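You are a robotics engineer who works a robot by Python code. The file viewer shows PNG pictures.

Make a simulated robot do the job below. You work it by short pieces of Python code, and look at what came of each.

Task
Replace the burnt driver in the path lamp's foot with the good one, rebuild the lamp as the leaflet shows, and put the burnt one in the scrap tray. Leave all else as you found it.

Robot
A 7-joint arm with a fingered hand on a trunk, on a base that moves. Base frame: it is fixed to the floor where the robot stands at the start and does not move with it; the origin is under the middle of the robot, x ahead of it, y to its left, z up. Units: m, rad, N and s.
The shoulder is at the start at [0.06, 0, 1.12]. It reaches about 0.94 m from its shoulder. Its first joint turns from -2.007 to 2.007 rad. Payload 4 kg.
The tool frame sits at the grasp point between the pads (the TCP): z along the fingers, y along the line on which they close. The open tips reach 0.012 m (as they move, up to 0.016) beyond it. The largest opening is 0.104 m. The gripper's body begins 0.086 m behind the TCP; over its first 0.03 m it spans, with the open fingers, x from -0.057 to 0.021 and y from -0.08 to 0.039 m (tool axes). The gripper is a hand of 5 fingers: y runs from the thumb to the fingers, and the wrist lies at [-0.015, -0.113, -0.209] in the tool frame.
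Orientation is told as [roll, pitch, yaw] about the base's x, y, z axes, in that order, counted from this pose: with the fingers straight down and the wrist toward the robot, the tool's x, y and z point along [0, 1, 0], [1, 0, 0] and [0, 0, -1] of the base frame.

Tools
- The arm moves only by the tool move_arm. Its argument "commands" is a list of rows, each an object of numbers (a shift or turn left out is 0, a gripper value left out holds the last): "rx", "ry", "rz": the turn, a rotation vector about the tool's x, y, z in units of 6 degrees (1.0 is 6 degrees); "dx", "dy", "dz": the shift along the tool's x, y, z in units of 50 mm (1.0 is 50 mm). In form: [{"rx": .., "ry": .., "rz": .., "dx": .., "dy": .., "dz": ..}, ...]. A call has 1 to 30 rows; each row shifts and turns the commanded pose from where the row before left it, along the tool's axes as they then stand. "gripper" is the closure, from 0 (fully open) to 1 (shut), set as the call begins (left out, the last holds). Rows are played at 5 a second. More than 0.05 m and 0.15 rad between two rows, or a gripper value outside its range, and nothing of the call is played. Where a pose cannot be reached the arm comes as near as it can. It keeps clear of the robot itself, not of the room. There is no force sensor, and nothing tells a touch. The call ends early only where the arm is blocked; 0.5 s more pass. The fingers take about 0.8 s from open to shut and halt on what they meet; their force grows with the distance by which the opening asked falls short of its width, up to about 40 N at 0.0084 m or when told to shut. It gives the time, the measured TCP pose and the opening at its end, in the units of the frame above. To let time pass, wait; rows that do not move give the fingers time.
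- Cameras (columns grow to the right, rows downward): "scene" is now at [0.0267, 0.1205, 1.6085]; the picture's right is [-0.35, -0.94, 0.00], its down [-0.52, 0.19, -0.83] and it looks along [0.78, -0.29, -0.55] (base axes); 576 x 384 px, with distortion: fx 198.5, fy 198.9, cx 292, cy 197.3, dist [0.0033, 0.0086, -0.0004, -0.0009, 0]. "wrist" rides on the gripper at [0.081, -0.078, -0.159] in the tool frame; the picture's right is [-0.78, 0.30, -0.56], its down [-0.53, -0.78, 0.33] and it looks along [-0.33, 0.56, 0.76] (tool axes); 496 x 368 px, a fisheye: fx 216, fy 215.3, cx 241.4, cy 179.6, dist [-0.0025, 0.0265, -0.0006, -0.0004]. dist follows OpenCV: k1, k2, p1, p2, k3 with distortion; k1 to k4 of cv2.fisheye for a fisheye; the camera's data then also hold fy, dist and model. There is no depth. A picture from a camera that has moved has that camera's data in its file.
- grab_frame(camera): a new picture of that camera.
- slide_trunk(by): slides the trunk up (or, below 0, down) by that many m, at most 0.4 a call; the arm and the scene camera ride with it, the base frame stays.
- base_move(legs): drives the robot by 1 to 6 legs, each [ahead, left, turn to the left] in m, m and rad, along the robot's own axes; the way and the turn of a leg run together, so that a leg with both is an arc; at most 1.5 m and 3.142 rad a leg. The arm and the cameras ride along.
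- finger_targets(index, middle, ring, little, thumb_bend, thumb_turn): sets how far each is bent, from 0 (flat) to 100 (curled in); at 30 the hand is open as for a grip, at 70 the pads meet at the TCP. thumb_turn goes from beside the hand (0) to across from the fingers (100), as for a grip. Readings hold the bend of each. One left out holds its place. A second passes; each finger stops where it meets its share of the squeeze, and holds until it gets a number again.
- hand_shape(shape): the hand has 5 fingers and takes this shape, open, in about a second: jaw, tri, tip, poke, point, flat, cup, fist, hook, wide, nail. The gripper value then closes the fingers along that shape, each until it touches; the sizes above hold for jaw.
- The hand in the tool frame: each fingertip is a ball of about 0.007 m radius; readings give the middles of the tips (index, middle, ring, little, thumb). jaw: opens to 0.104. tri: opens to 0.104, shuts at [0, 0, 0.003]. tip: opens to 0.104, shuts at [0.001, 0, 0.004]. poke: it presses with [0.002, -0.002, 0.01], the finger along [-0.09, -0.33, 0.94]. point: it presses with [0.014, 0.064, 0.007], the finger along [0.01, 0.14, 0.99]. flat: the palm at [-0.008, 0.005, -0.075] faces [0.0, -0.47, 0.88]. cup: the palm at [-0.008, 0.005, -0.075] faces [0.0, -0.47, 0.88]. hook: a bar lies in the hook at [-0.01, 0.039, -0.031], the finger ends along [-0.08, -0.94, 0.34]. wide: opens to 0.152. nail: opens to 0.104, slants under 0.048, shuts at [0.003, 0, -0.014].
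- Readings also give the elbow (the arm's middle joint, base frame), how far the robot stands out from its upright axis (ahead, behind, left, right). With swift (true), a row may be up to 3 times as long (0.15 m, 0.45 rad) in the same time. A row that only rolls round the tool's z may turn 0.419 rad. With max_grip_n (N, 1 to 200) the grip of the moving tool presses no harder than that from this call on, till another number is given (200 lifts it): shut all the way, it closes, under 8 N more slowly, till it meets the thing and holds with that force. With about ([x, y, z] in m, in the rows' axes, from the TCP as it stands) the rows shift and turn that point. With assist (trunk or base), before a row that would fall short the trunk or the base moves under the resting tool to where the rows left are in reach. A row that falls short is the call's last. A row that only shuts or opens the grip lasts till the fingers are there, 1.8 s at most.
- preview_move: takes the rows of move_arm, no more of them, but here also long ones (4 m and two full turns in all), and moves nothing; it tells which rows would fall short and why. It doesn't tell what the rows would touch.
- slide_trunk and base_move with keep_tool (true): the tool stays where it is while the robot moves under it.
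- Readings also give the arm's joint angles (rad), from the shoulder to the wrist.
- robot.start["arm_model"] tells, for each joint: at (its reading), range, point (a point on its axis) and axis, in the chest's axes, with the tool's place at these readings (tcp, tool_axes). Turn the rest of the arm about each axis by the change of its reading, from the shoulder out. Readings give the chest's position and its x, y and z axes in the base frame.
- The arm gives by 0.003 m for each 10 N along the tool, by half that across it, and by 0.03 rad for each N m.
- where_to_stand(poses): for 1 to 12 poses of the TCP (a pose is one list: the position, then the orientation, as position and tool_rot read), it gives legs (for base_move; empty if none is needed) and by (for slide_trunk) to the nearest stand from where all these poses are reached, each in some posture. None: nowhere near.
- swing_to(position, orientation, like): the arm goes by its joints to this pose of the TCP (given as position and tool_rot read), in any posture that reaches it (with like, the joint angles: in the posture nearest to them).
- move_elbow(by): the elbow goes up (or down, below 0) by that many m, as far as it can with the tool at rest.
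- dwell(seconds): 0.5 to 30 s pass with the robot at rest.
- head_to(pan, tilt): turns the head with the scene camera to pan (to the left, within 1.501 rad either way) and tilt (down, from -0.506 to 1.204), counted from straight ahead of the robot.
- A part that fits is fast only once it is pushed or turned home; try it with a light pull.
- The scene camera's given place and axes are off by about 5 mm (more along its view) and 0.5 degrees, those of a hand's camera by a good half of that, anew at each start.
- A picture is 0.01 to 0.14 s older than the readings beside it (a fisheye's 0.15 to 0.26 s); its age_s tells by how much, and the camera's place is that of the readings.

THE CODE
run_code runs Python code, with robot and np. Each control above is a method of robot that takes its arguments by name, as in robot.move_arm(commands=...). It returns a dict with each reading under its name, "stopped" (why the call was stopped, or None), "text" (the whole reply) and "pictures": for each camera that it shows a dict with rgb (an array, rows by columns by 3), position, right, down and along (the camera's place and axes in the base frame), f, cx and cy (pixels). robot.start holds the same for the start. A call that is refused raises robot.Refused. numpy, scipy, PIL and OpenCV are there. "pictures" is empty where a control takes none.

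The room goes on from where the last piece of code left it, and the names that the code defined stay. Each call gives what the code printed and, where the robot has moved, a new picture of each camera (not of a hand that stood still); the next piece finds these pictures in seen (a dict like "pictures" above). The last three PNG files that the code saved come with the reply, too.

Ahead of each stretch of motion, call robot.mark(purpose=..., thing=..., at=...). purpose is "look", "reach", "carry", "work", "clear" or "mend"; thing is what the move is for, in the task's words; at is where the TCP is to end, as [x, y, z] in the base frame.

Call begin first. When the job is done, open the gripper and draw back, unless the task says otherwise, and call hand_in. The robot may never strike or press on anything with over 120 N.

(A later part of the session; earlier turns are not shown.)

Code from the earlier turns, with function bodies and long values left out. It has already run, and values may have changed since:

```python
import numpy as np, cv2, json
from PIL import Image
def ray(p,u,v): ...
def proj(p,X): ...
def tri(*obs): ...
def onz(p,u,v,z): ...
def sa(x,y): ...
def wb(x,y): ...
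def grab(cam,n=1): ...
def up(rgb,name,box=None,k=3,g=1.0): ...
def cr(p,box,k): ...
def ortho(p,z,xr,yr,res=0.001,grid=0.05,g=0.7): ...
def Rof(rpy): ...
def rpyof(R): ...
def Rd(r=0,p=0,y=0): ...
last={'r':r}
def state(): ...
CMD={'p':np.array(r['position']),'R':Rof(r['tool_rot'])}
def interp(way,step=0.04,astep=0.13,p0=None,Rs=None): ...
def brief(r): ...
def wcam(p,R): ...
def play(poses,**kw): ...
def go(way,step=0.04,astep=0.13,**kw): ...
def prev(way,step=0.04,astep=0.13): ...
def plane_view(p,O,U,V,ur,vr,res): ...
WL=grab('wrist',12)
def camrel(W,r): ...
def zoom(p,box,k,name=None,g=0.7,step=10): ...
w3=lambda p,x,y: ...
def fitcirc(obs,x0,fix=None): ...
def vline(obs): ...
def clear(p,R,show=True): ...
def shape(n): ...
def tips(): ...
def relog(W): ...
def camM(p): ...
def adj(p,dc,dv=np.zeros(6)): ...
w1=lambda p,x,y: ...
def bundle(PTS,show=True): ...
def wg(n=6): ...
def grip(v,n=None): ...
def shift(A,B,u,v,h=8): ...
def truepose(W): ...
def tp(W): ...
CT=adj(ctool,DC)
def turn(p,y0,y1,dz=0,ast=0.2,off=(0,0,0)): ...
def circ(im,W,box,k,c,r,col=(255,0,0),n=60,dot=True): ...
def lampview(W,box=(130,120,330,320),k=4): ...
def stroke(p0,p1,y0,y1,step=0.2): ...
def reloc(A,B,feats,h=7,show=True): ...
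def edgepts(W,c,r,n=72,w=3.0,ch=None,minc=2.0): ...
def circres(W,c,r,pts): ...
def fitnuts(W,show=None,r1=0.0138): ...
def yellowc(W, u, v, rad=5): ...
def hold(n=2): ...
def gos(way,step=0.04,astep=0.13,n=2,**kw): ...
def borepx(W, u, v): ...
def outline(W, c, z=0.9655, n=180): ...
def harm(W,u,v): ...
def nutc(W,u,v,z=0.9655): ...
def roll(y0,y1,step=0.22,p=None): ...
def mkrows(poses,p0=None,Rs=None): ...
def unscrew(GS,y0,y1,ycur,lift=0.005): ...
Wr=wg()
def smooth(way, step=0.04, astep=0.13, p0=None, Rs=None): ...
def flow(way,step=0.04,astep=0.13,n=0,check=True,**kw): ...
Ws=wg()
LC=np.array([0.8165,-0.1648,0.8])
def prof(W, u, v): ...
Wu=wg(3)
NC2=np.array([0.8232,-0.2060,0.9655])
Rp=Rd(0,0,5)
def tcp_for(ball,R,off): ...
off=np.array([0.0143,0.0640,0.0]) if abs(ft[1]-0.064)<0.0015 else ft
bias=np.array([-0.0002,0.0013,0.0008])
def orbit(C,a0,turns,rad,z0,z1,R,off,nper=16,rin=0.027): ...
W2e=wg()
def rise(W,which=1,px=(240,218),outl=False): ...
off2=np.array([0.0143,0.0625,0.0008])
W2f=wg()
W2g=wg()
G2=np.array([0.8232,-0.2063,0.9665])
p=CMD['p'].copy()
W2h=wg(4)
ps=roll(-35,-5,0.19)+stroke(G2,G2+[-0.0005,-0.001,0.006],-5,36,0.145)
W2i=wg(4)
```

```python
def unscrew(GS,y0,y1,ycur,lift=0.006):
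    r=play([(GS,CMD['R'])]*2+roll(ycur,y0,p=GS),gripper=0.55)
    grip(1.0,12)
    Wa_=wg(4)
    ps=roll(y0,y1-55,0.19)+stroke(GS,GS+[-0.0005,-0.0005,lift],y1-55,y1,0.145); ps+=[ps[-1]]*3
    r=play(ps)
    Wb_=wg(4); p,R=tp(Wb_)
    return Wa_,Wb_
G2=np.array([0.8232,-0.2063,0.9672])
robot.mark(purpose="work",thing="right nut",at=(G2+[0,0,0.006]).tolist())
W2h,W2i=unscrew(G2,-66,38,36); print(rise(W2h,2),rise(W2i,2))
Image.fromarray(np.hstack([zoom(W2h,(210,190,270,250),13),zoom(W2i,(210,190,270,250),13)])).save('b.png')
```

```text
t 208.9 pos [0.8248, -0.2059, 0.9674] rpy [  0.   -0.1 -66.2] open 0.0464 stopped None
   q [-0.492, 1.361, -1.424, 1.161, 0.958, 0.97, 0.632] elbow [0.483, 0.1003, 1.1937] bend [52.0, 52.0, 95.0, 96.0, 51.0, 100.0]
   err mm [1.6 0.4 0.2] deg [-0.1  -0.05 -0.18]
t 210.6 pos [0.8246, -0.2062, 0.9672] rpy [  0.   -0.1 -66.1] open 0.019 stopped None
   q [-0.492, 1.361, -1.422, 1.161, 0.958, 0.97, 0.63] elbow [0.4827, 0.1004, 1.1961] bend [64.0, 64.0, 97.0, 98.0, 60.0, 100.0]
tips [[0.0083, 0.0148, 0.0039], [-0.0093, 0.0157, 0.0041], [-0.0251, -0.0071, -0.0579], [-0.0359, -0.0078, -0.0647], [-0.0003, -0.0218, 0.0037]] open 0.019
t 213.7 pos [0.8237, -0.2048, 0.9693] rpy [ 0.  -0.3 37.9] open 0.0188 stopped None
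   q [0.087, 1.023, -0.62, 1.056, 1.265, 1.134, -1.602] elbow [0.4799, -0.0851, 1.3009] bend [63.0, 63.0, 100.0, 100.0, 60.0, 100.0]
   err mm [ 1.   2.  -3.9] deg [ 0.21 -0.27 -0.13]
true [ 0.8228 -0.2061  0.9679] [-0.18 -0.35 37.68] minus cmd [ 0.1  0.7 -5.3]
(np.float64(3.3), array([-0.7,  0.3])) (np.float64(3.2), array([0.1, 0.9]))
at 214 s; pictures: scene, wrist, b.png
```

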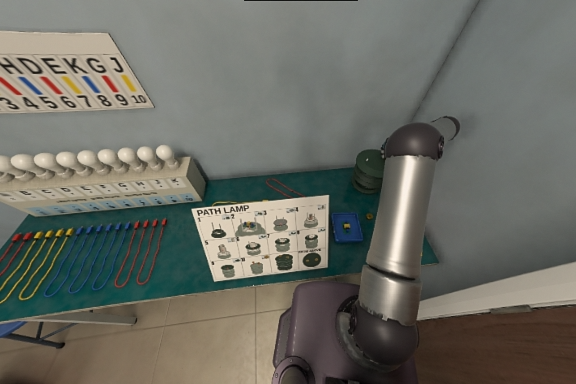

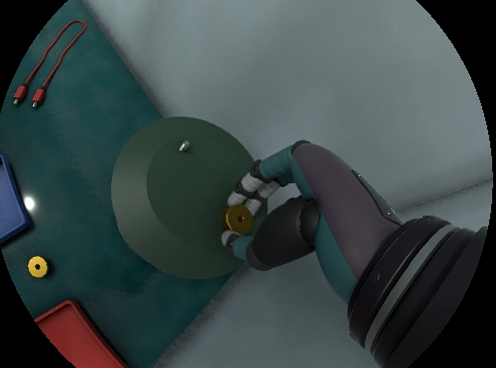

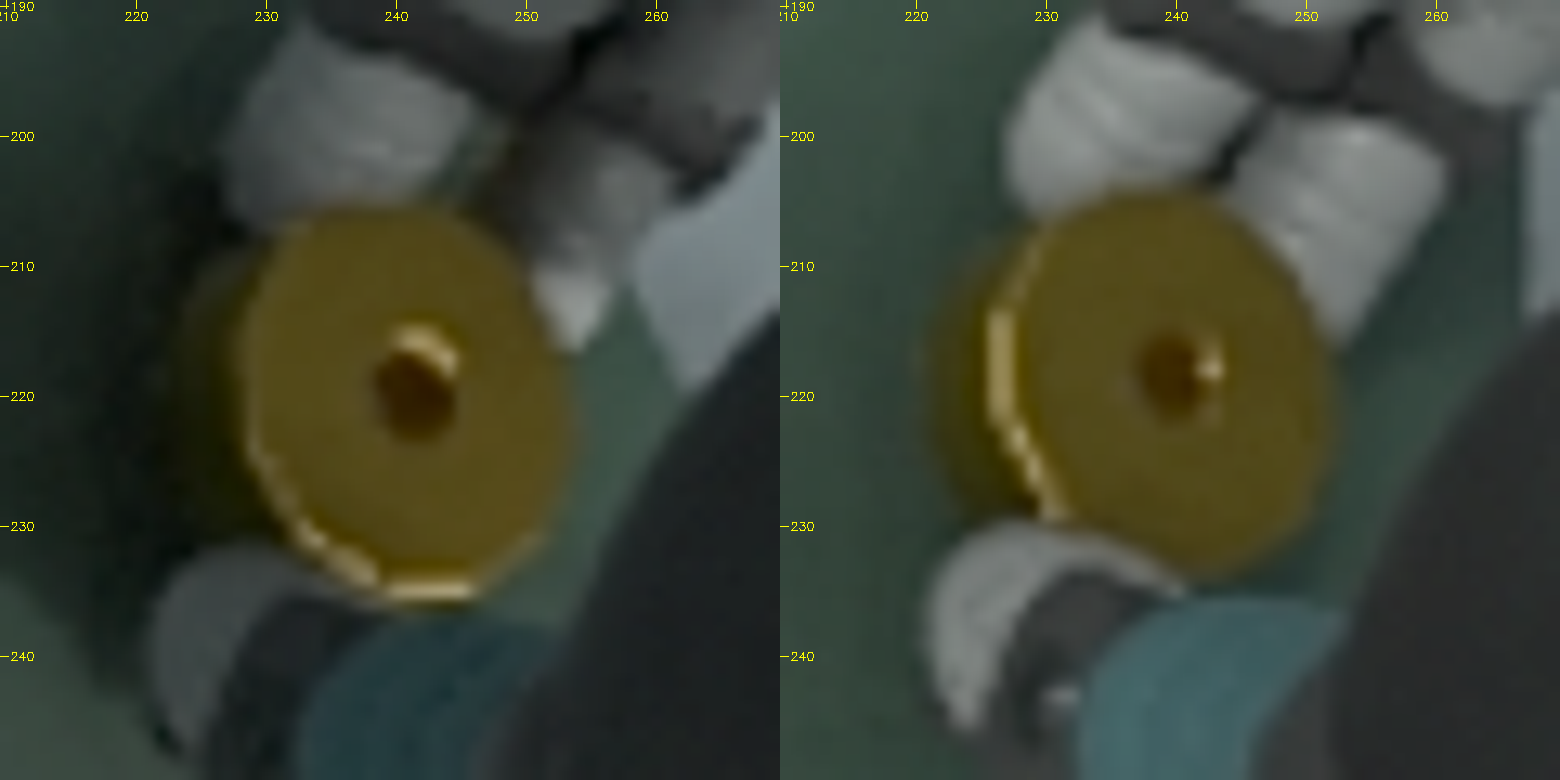

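```python
for k in range(3):
    robot.mark(purpose="work",thing="right nut",at=(G2+[0,0,0.006]).tolist())
    W2h,W2i=unscrew(G2,-66,38,38); a,b=rise(W2h,2),rise(W2i,2); print(a,b)
    if b[0]-a[0]>2.0: break
    G2[2]+=0.0002
Image.fromarray(np.hstack([zoom(W2h,(210,190,270,250),13),zoom(W2i,(210,190,270,250),13)])).save('b.png')
```

```text
t 216.5 pos [0.8248, -0.2051, 0.9662] rpy [ -0.1  -0.2 -66.4] open 0.0478 stopped None
   q [-0.494, 1.358, -1.415, 1.161, 0.946, 0.967, 0.641] elbow [0.4829, 0.1015, 1.1936] bend [52.0, 52.0, 95.0, 96.0, 51.0, 100.0]
   err mm [ 1.6  1.2 -1. ] deg [-0.18 -0.02 -0.41]
t 218.2 pos [0.8248, -0.205, 0.966] rpy [ -0.2  -0.1 -66.3] open 0.0219 stopped None
   q [-0.492, 1.358, -1.415, 1.159, 0.946, 0.967, 0.639] elbow [0.4842, 0.101, 1.1959] bend [63.0, 63.0, 97.0, 98.0, 60.0, 100.0]
tips [[0.0093, 0.017, 0.0043], [-0.0091, 0.0157, 0.0037], [-0.0254, -0.0068, -0.0584], [-0.0359, -0.0081, -0.0636], [0.0001, -0.0202, 0.0032]] open 0.0219
t 221.5 pos [0.8235, -0.206, 0.9674] rpy [-0.1 -0.1 37.9] open 0.0185 stopped None
   q [0.099, 1.019, -0.595, 1.052, 1.241, 1.129, -1.595] elbow [0.4766, -0.0883, 1.3022] bend [62.0, 63.0, 100.0, 100.0, 61.0, 100.0]
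   err mm [ 0.8  0.8 -5.8] deg [ 0.03 -0.13 -0.07]
true [ 0.8235 -0.206   0.9683] [ 0.06 -0.17 37.74] minus cmd [ 0.8  0.8 -4.9]
(np.float64(3.6), array([-0.7,  0.3])) (np.float64(3.3), array([0.1, 0.5]))
t 224.2 pos [0.8227, -0.2057, 0.9669] rpy [  0.1   0.  -66.2] open 0.0478 stopped None
   q [-0.496, 1.346, -1.407, 1.168, 0.934, 0.96, 0.635] elbow [0.4833, 0.1033, 1.1995] bend [52.0, 52.0, 95.0, 96.0, 50.0, 100.0]
   err mm [-0.5  0.6 -0.5] deg [ 0.05 -0.1  -0.18]
t 226.1 pos [0.823, -0.2055, 0.966] rpy [  0.1   0.  -66.1] open 0.0239 stopped None
   q [-0.494, 1.346, -1.405, 1.166, 0.934, 0.96, 0.635] elbow [0.4805, 0.0998, 1.197] bend [63.0, 63.0, 96.0, 97.0, 59.0, 100.0]
tips [[0.0077, 0.0173, 0.0045], [-0.009, 0.0156, 0.004], [-0.0245, -0.0065, -0.0564], [-0.0359, -0.0082, -0.0633], [0.0, -0.0213, 0.0029]] open 0.0239
t 229.2 pos [0.8236, -0.2056, 0.9724] rpy [-0.1 -0.2 38. ] open 0.0208 stopped None
   q [0.11, 1.012, -0.579, 1.045, 1.222, 1.126, -1.59] elbow [0.4767, -0.093, 1.3045] bend [63.0, 64.0, 100.0, 100.0, 61.0, 100.0]
   err mm [ 0.9  1.2 -1. ] deg [ 0.1  -0.22  0.04]
true [ 0.8228 -0.2084  0.9708] [-0.11 -0.16 37.93] minus cmd [ 0.1 -1.6 -2.6]
(np.float64(3.6), array([-0.8,  0.3])) (np.float64(8.5), array([-0.1, -0.5]))
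at 229 s; pictures: scene, wrist, b.png
```

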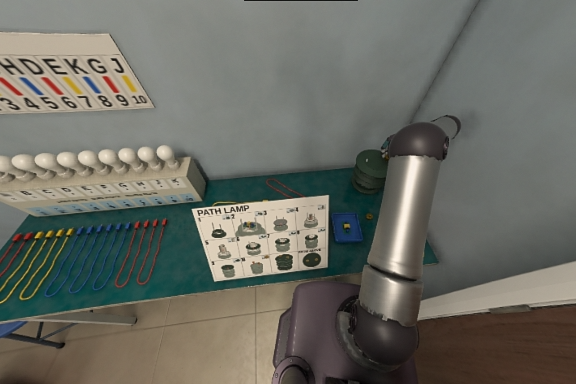

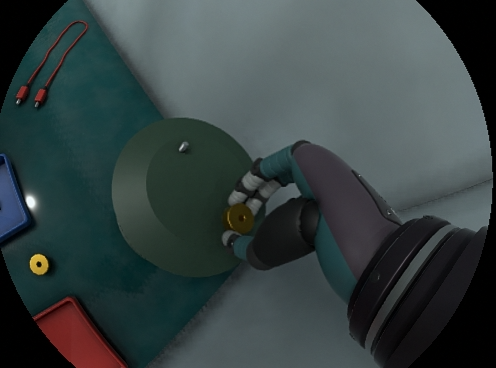

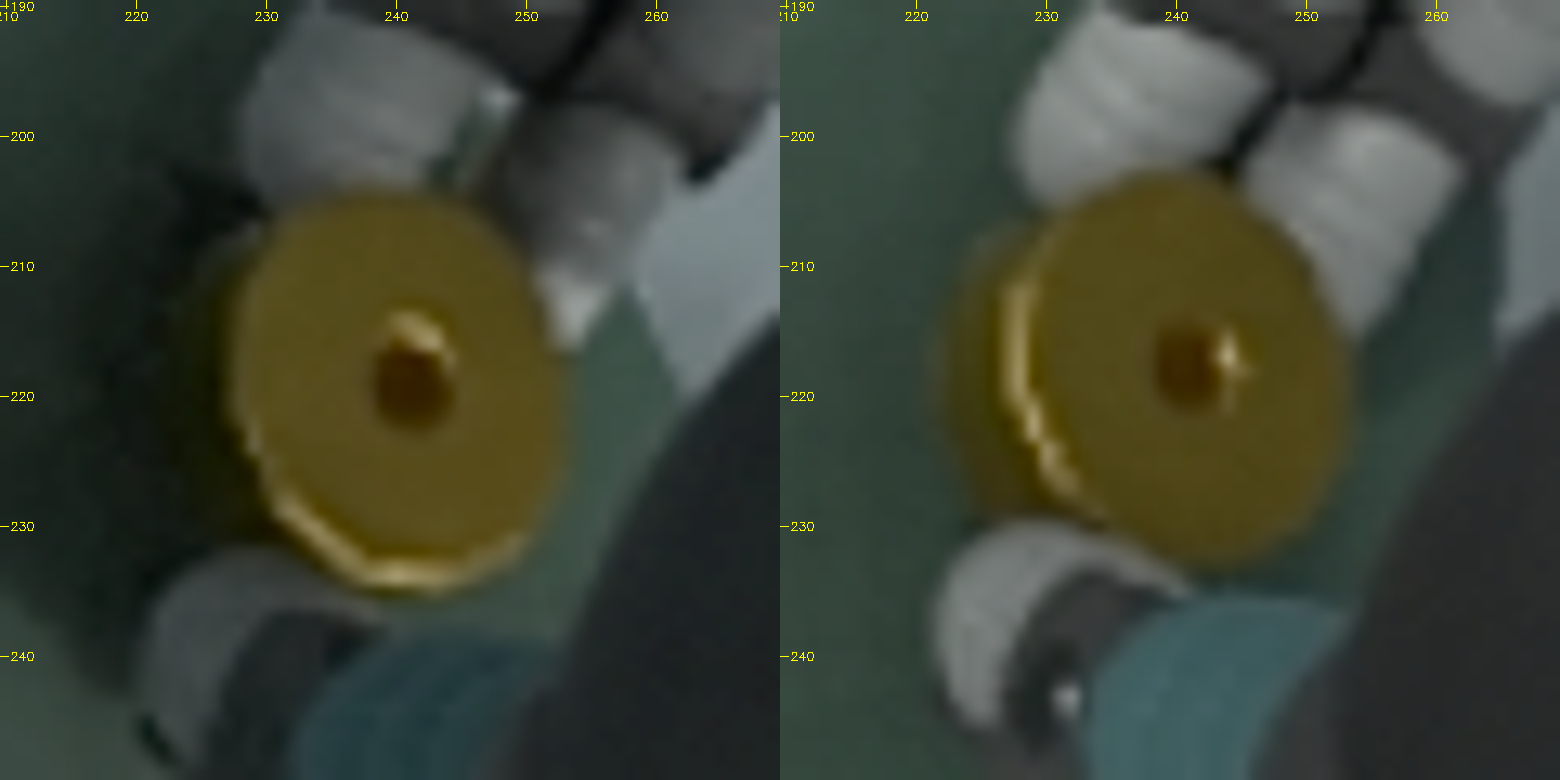

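```python
robot.mark(purpose="carry",thing="right nut",at=[0.552,-0.172,0.811])
p=CMD['p'].copy()
r=go([(p+[0,0,0.012],Rd(0,0,28),0.004)])
r=flow([(p+[-0.01,0,0.03],Rd(0,0,22),0.02),((0.72,-0.195,1.0),Rd(0,0,15)),((0.60,-0.178,0.93),Rd(0,0,10)),((0.552,-0.172,0.85),Rd(0,0,10)),((0.552,-0.172,0.822),Rd(0,0,10),0.015),((0.552,-0.172,0.8115),Rd(0,0,10),0.005)],n=2); tips()
Wx=wg(4); tp(Wx); up(Wx['rgb'],'a.png',None,3,0.7)
```

```text
t 231.0 pos [0.8237, -0.2068, 0.9843] rpy [ 0.  -0.3 28.1] open 0.0211 stopped None
   q [0.054, 0.956, -0.613, 1.133, 1.23, 1.018, -1.463] elbow [0.4691, -0.0735, 1.323] bend [63.0, 64.0, 100.0, 100.0, 61.0, 100.0]
   err mm [ 1.   0.  -1.1] deg [ 0.13 -0.25  0.13]
t 234.3 pos [0.553, -0.1697, 0.8108] rpy [-0.1 -0.2  9.8] open 0.0211 stopped None
   q [-0.014, 0.897, -0.555, 2.211, 2.21, 0.853, -2.566] elbow [0.4553, -0.0576, 1.3371] bend [63.0, 64.0, 100.0, 100.0, 61.0, 100.0]
   err mm [ 1.   2.3 -0.7] deg [-0.08 -0.19 -0.2 ]
tips [[0.0097, 0.0152, 0.0032], [-0.0087, 0.0151, 0.004], [-0.0255, -0.0045, -0.0658], [-0.0363, -0.0049, -0.0697], [-0.0005, -0.0185, 0.0024]] open 0.0211
true [ 0.5524 -0.1693  0.812 ] [ 0.11 -0.09  9.87] minus cmd [0.4 2.7 0.5]
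at 234 s; pictures: scene, wrist, a.png
```

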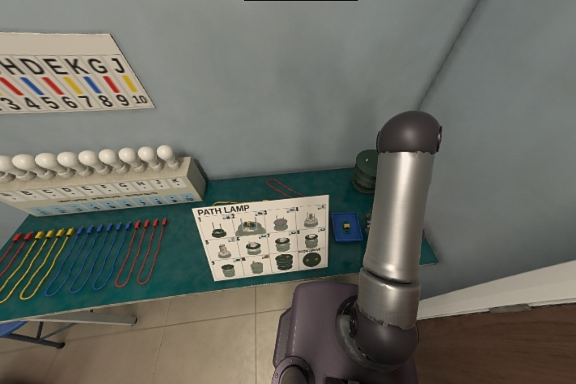

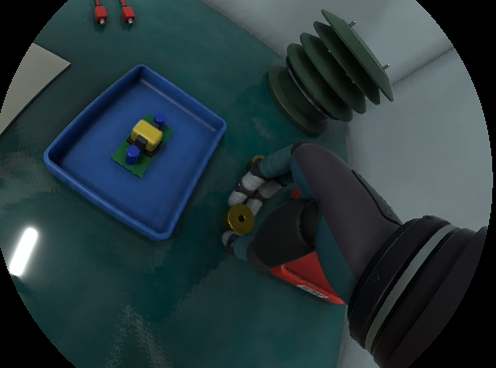

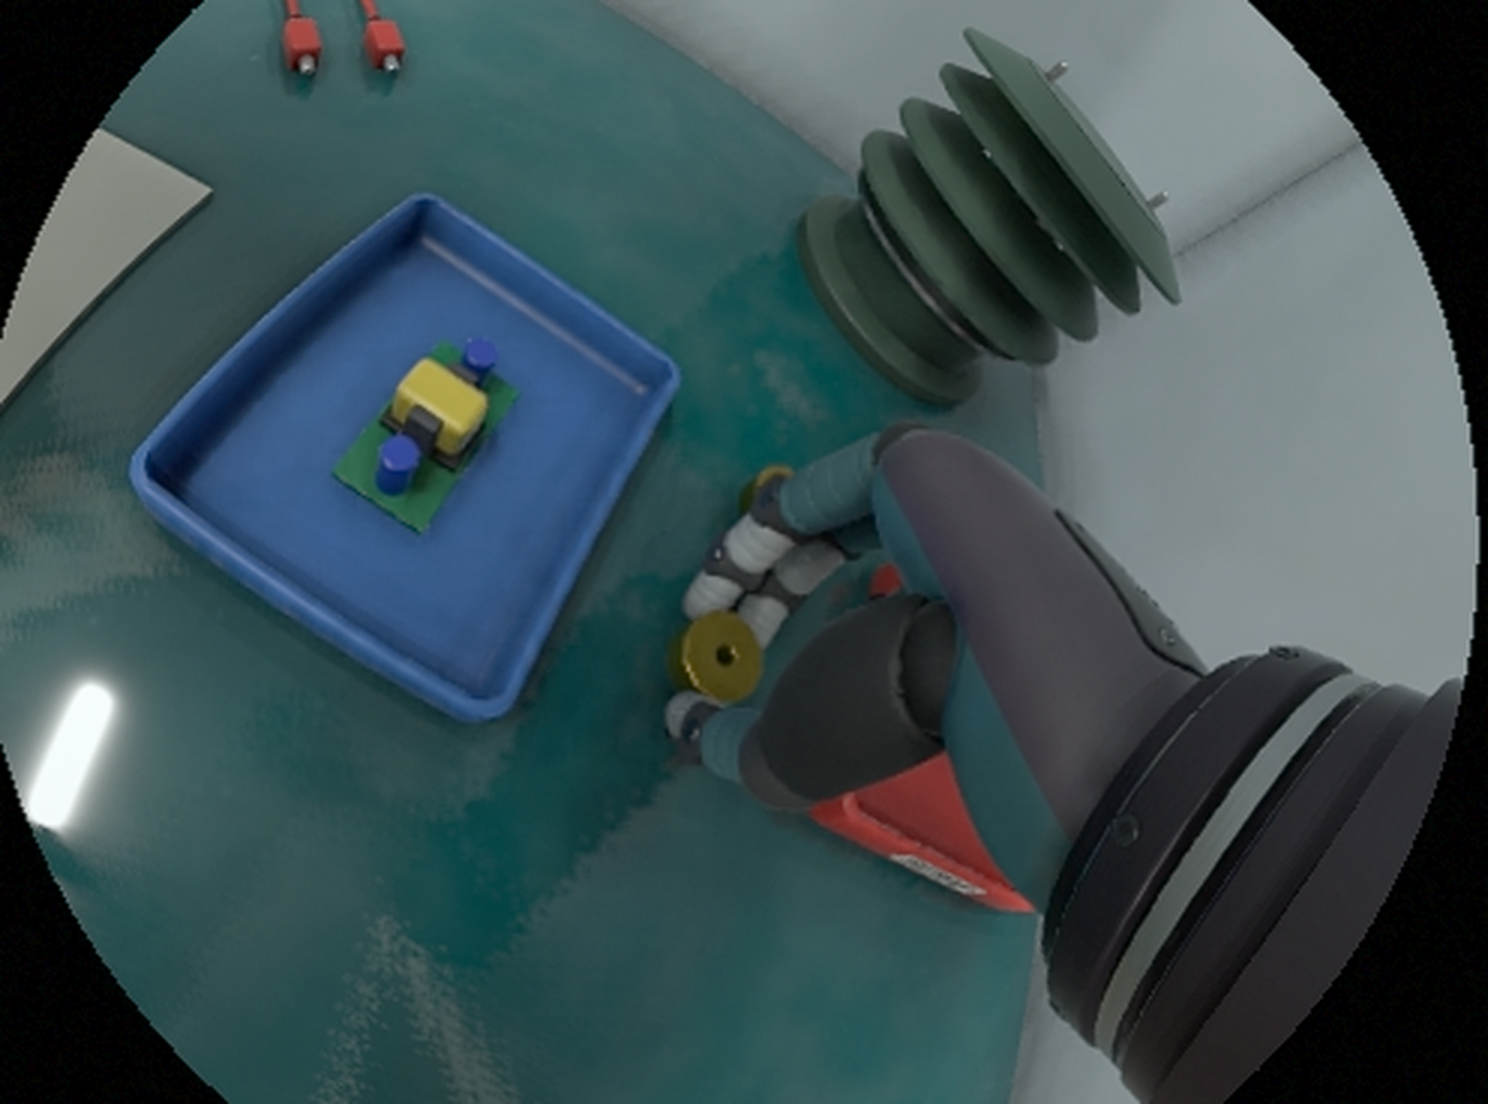

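```python
Wx=wg(16); zoom(Wx,(255,0,405,145),9,'a.png',0.5)
robot.mark(purpose="clear",thing="right nut",at=[0.552,-0.172,0.84])
r=play(hold(3)+[(np.array([0.552,-0.172,z]),CMD['R']) for z in (0.818,0.835)],gripper=0.55)
robot.mark(purpose="reach",thing="cap",at=[0.66,-0.15,1.02])
r=flow([((0.565,-0.17,0.90),Rd(0,0,8)),((0.66,-0.15,1.02),Rd(0,0,-10))],gripper=0.0)
shape('wide')
r=play(hold(1)); tips()
Wy=wg(4); up(Wy['rgb'],'b.png',None,3,0.7)
```

```text
t 236.7 pos [0.5502, -0.1714, 0.8333] rpy [-0.1 -0.1  9.9] open 0.0474 stopped None
   q [-0.021, 0.819, -0.578, 2.232, 2.135, 0.82, -2.519] elbow [0.4377, -0.0551, 1.3593] bend [52.0, 53.0, 95.0, 96.0, 52.0, 100.0]
   err mm [-1.8  0.6 -1.7] deg [-0.1  -0.08 -0.09]
t 239.2 pos [0.6611, -0.1477, 1.0192] rpy [  0.3  -0.3 -10.1] open 0.0969 stopped None
   q [-0.452, 0.412, -0.812, 1.963, 1.03, 0.377, -0.918] elbow [0.3071, 0.0016, 1.4399] bend [31.0, 30.0, 95.0, 96.0, 34.0, 97.0]
   err mm [ 1.1  2.3 -0.8] deg [ 0.22 -0.39 -0.14]
wide 0.1509 [15.0, 16.0, 20.0, 12.0, 0.0, 100.0] [[0.0067, 0.0813, -0.0137], [-0.0112, 0.082, -0.0135], [-0.0272, 0.0753, -0.0115], [-0.0463, 0.0705, -0.0299], [-0.0002, -0.0827, -0.014]]
t 240.9 pos [0.6612, -0.1477, 1.0191] rpy [  0.3  -0.3 -10.1] open 0.1517 stopped None
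   q [-0.452, 0.412, -0.81, 1.963, 1.03, 0.377, -0.918] elbow [0.3071, 0.0016, 1.4399] bend [15.0, 16.0, 13.0, 2.0, 0.0, 100.0]
   err mm [ 1.2  2.3 -0.9] deg [ 0.22 -0.39 -0.14]
tips [[0.006, 0.0818, -0.0137], [-0.0107, 0.0833, -0.0131], [-0.0273, 0.082, -0.017], [-0.045, 0.0754, -0.0342], [0.0004, -0.0838, -0.0149]] open 0.1517
at 241 s; pictures: scene, wrist, a.png, b.png
```

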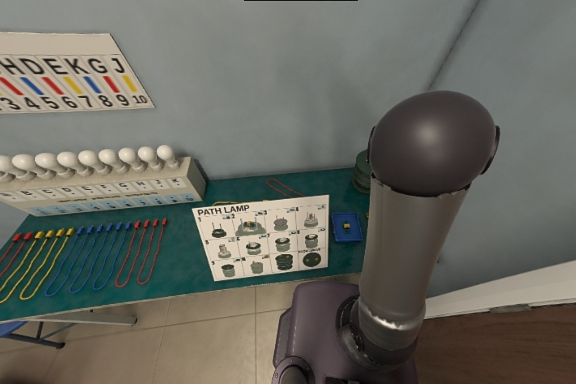

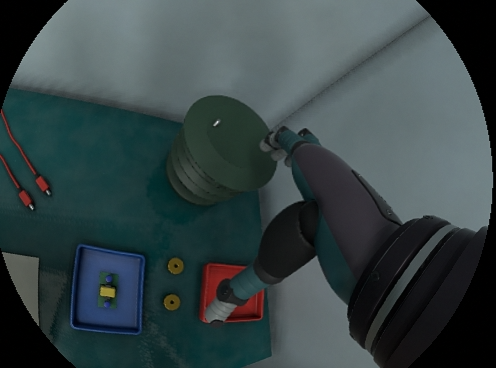

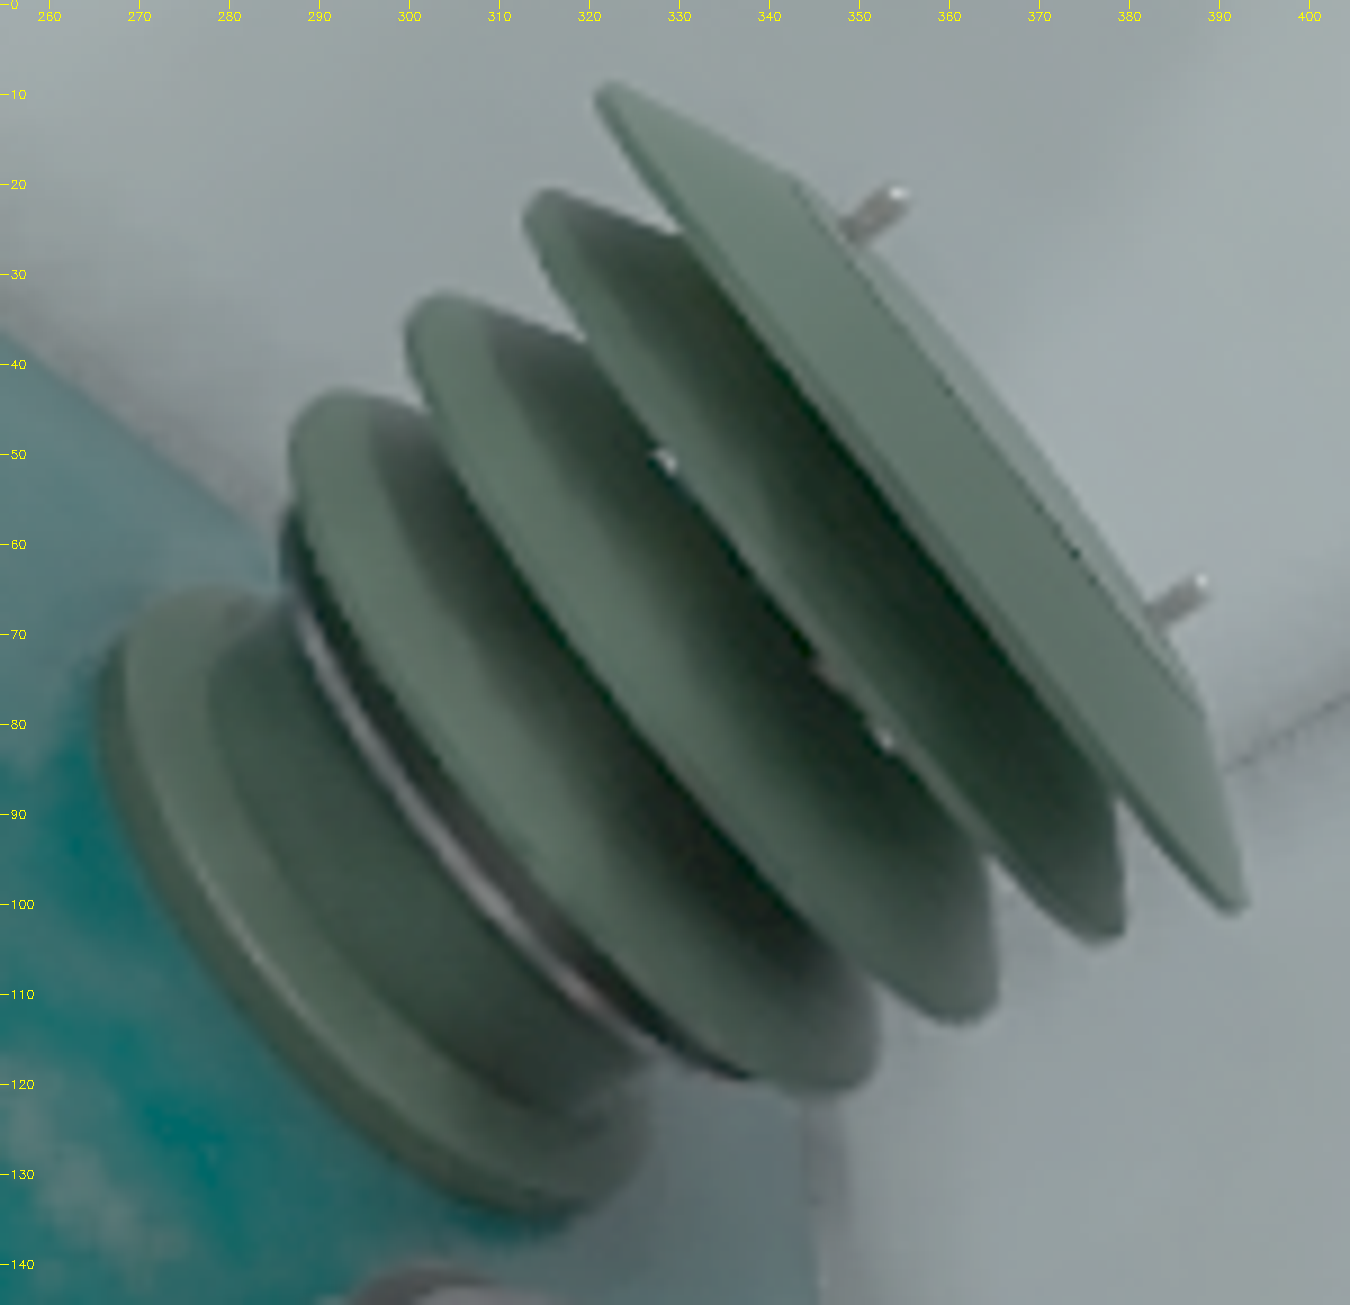

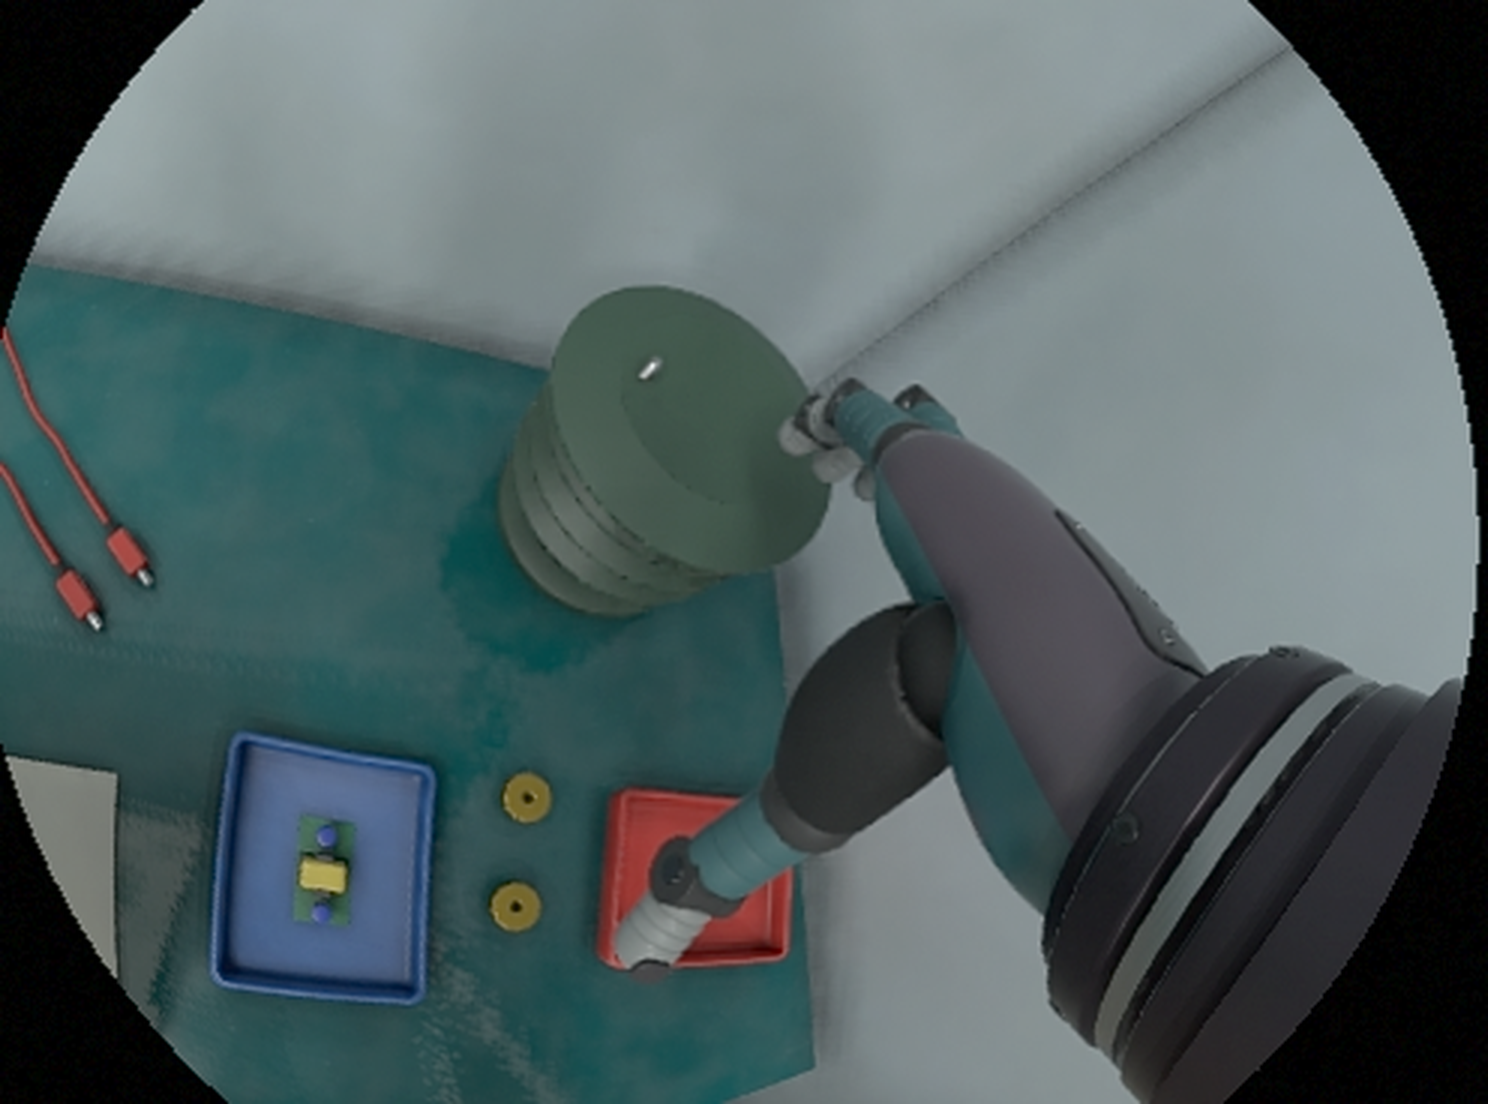

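```python
def fing(**kw):
    r=robot.finger_targets(**kw); last['r']=r; f=np.array(r['fingertips'])
    print('bend',r['bend'],'open',r['opening'],'\n  tips',r['fingertips'],'\n  span',np.linalg.norm(f[:4]-f[4],axis=1).round(4)); return r
fing(index=0,middle=0,ring=0,little=0,thumb_bend=0,thumb_turn=100)
Wz=wg(6); up(Wz['rgb'],'b.png',(180,80,400,340),5,0.6)
Sz=grab('scene',3)
```

```text
bend [4.0, 16.0, 10.0, 0.0, 7.0, 98.0] open 0.1575 
  tips [[0.0117, 0.0928, -0.0219], [-0.0108, 0.0829, -0.0081], [-0.0311, 0.0874, -0.017], [-0.0539, 0.0782, -0.0387], [0.002, -0.0785, -0.0075]] 
  span [0.1722 0.1619 0.1694 0.1693]
at 242 s; pictures: scene, wrist, b.png
```

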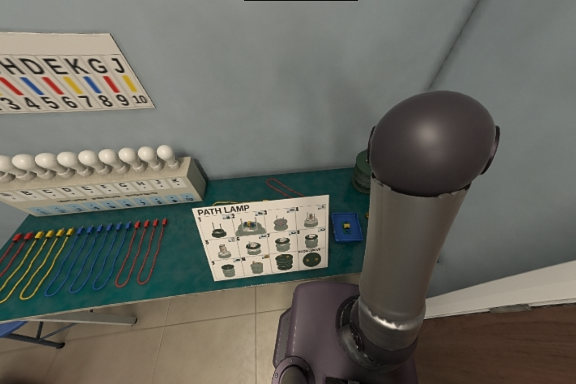

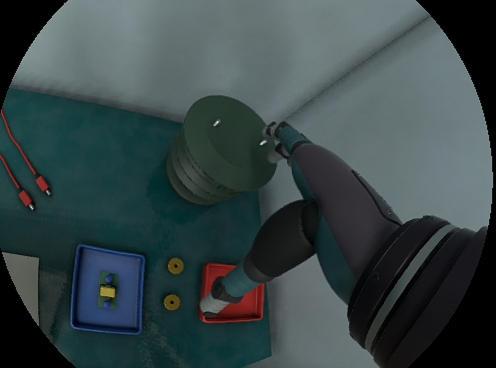

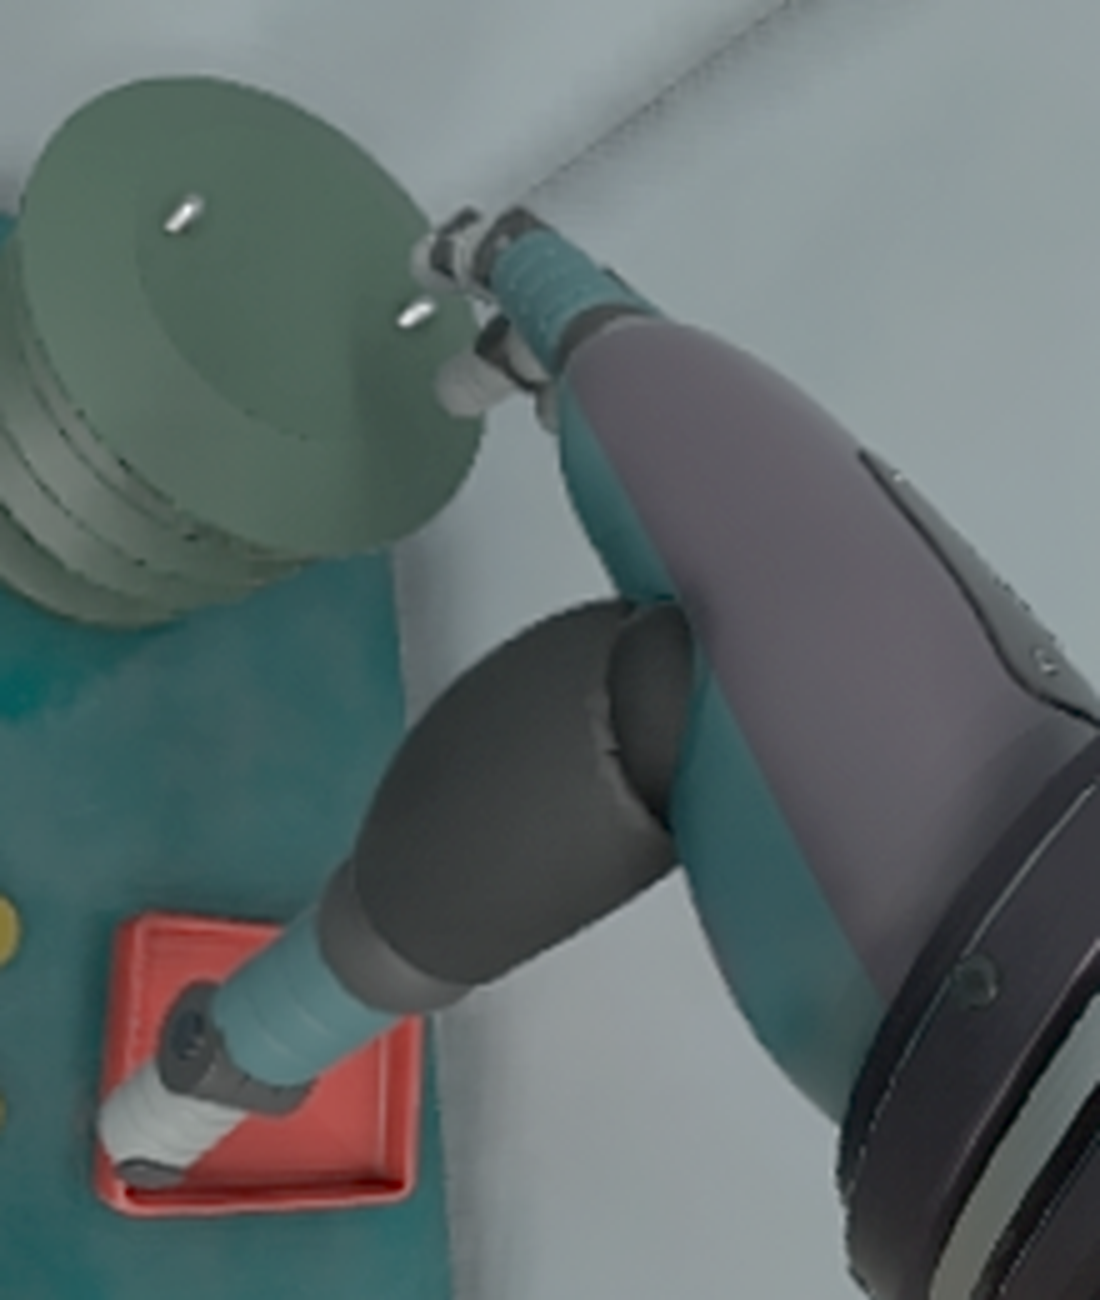

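```python
def dwell(t=0.5):
    r=robot.dwell(seconds=t); last['r']=r; f=np.array(r['fingertips'])
    print('bend',r['bend'],'open',r['opening'],'\n  tips',r['fingertips'],'\n  span',np.linalg.norm(f[:4]-f[4],axis=1).round(4)); return r
dwell(1.0)
Wz=wg(6); up(Wz['rgb'],'b.png',(180,80,400,340),5,0.6)
```

```text
bend [4.0, 11.0, 3.0, 0.0, 7.0, 98.0] open 0.1576 
  tips [[0.0117, 0.0928, -0.0219], [-0.0105, 0.091, -0.0097], [-0.0323, 0.0942, -0.0215], [-0.0539, 0.0782, -0.0387], [0.002, -0.0785, -0.0075]] 
  span [0.1722 0.17   0.1766 0.1693]
at 243 s; pictures: scene, wrist, b.png
```

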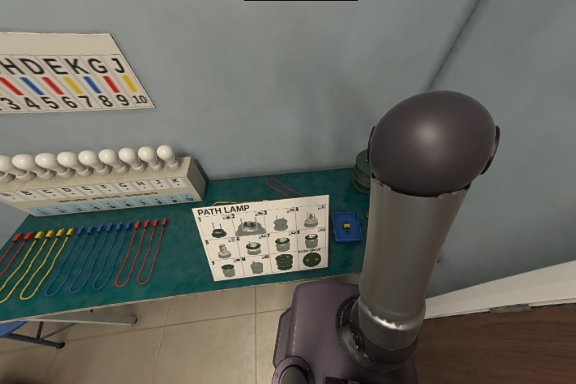

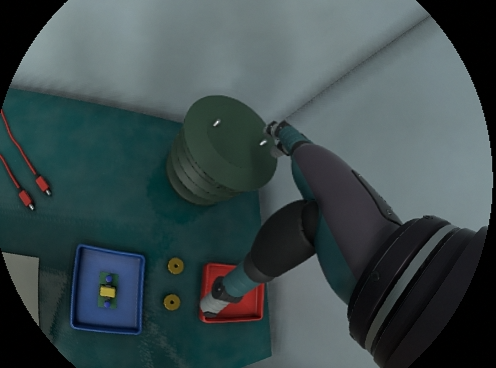

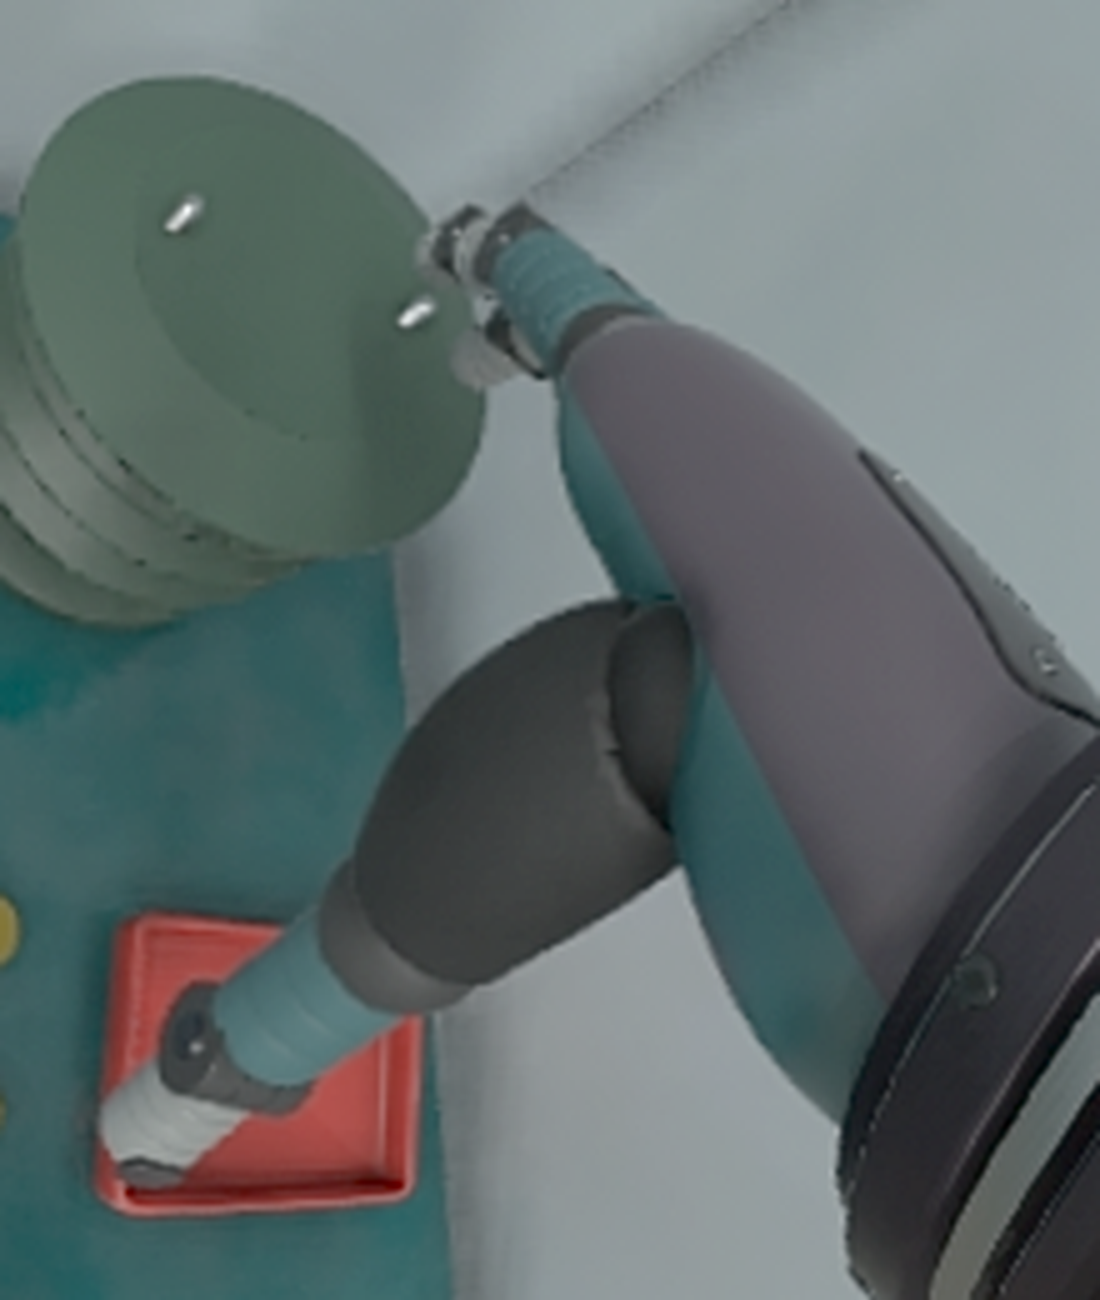

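```python
def toolplane(W,x,yr=(-0.10,0.11),zr=(-0.11,0.02),res=0.00025):
    c=dict(CT); c['rgb']=W['rgb']
    ys=np.arange(yr[0],yr[1],res); zs=np.arange(zr[0],zr[1],res); Z,Y=np.meshgrid(zs,ys,indexing='ij')
    uv=proj(c,np.stack([np.full(Y.size,x),Y.ravel(),Z.ravel()],1)).astype(np.float32)
    im=cv2.remap(W['rgb'],uv[:,0].reshape(Y.shape),uv[:,1].reshape(Y.shape),cv2.INTER_CUBIC); im=(255*(im/255.)**0.55).astype(np.uint8).copy()
    for y in np.arange(-0.1,0.11,0.02):
        j=int((y-yr[0])/res); cv2.line(im,(j,0),(j,im.shape[0]),(255,255,0),1) if abs(y)<1e-6 else None; cv2.putText(im,'%d'%round(y*1000),(j-8,12),0,0.4,(255,255,0),1)
        for z in np.arange(-0.1,0.021,0.02): cv2.circle(im,(j,int((z-zr[0])/res)),2,(255,255,0),-1)
    for z in np.arange(-0.1,0.021,0.02): cv2.putText(im,'%d'%round(z*1000),(2,int((z-zr[0])/res)+4),0,0.4,(255,255,0),1)
    return im
Image.fromarray(np.vstack([np.hstack([toolplane(WL,0.008),toolplane(Wu,0.008)]),np.hstack([toolplane(Ws,0.008),toolplane(W2e,0.014)])])).save('a.png')
# lamp profile from the side views
zx=cr(Wx,(255,0),9); zs_=cr(Ws,(240,10),9)
sets={'cap rim top':[zx(*a) for a in [(612,82),(1250,898),(900,478),(1100,745)]],
 'cap rim bottom':[zx(*a) for a in [(594,97),(680,230),(860,465),(1020,675),(1120,795),(1232,916)]]+[zs_(*a) for a in [(630,105),(685,230),(900,540),(1100,810),(1240,985),(1365,1078)]],
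 'l3':[zx(*a) for a in [(523,215),(545,190),(585,340),(700,510),(830,675),(985,855),(1095,943),(1125,925)]]+[zs_(*a) for a in [(548,255),(585,203),(580,360),(760,665),(1100,1050),(1200,1102),(1240,1060)]],
 'l2':[zx(*a) for a in [(404,325),(440,292),(440,440),(600,685),(860,970),(960,1024),(998,995)]]+[zs_(*a) for a in [(405,385),(480,322),(450,545),(650,890),(965,1180),(1030,1185),(1097,1100)]],
 'l1':[zx(*a) for a in [(288,445),(335,391),(340,600),(520,860),(750,1070),(830,1095),(880,1050)]]+[zs_(*a) for a in [(285,510),(360,432),(350,760),(520,1020),(760,1240),(880,1260),(955,1200)]],
 'plate':[zx(*a) for a in [(300,625),(390,785),(490,905),(585,1000),(650,1052)]]+[zs_(*a) for a in [(300,750),(390,920),(500,1060),(540,1105),(625,1180)]],
 'foot top':[zx(*a) for a in [(125,680),(160,820),(260,965),(400,1110),(520,1185),(600,1185),(200,588),(648,1110)]]+[zs_(*a) for a in [(107,760),(150,960),(230,1110),(350,1245),(200,650)]],
 'foot bottom':[zx(*a) for a in [(94,715),(130,850),(230,1000),(380,1145),(520,1215)]]+[zs_(*a) for a in [(62,830),(110,1010),(200,1160),(310,1270)]],
 'wall foot':[zx(*a) for a in [(207,700),(250,820),(350,960),(470,1075),(560,1115)]]+[zs_(*a) for a in [(205,820),(240,960),(330,1100),(440,1200)]]}
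z0s=dict(zip(sets,[0.94,0.938,0.915,0.887,0.859,0.842,0.81,0.80,0.81])); r0s=dict(zip(sets,[.086,.086,.079,.079,.079,.068,.072,.072,.057]))
print(fitcirc(sets['cap rim bottom']+sets['l2'][:0],[LC[0],LC[1],0.938,0.086]))
for k,v in sets.items(): print(k,fitcirc(v,[LC[0],LC[1],z0s[k],r0s[k]],{0:0.8155,1:-0.1625}),fitcirc(v,[LC[0],LC[1],z0s[k],r0s[k]]) if len(v)>9 else '')
print('rod tops',tri(zx(900,192),zs_(992,210),(Wr,219,224.3),(W2e,162,100)),tri(zx(1203,582),(Wz,264.5,141.8)))
```

```text
(array([ 0.8086, -0.1617,  0.9386,  0.084 ]), np.float64(0.27))
cap rim top (array([ 0.8155, -0.1625,  0.941 ,  0.0861]), np.float64(0.4)) 
cap rim bottom (array([ 0.8155, -0.1625,  0.9379,  0.0862]), np.float64(0.41)) (array([ 0.8086, -0.1617,  0.9386,  0.084 ]), np.float64(0.27))
l3 (array([ 0.8155, -0.1625,  0.9164,  0.0809]), np.float64(0.8)) (array([ 0.8125, -0.1614,  0.9169,  0.0801]), np.float64(0.77))
l2 (array([ 0.8155, -0.1625,  0.8885,  0.0808]), np.float64(0.83)) (array([ 0.8083, -0.1607,  0.8905,  0.0789]), np.float64(0.78))
l1 (array([ 0.8155, -0.1625,  0.861 ,  0.0801]), np.float64(0.61)) (array([ 0.8115, -0.1611,  0.8625,  0.079 ]), np.float64(0.55))
plate (array([ 0.8155, -0.1625,  0.847 ,  0.0692]), np.float64(0.2)) (array([ 0.8195, -0.1627,  0.8459,  0.0709]), np.float64(0.15))
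foot top (array([ 0.8155, -0.1625,  0.8091,  0.0728]), np.float64(0.5)) (array([ 0.8153, -0.1613,  0.8092,  0.0724]), np.float64(0.31))
foot bottom (array([ 0.8155, -0.1625,  0.8013,  0.0747]), np.float64(0.64)) 
wall foot (array([ 0.8155, -0.1625,  0.815 ,  0.0586]), np.float64(0.34)) 
rod tops (array([ 0.8055, -0.1213,  0.9635]), [0.001, 0.002, 0.002, 0.0023]) (array([ 0.8166, -0.2014,  0.9641]), [0.0006, 0.0006])
at 243 s; pictures: a.png
```

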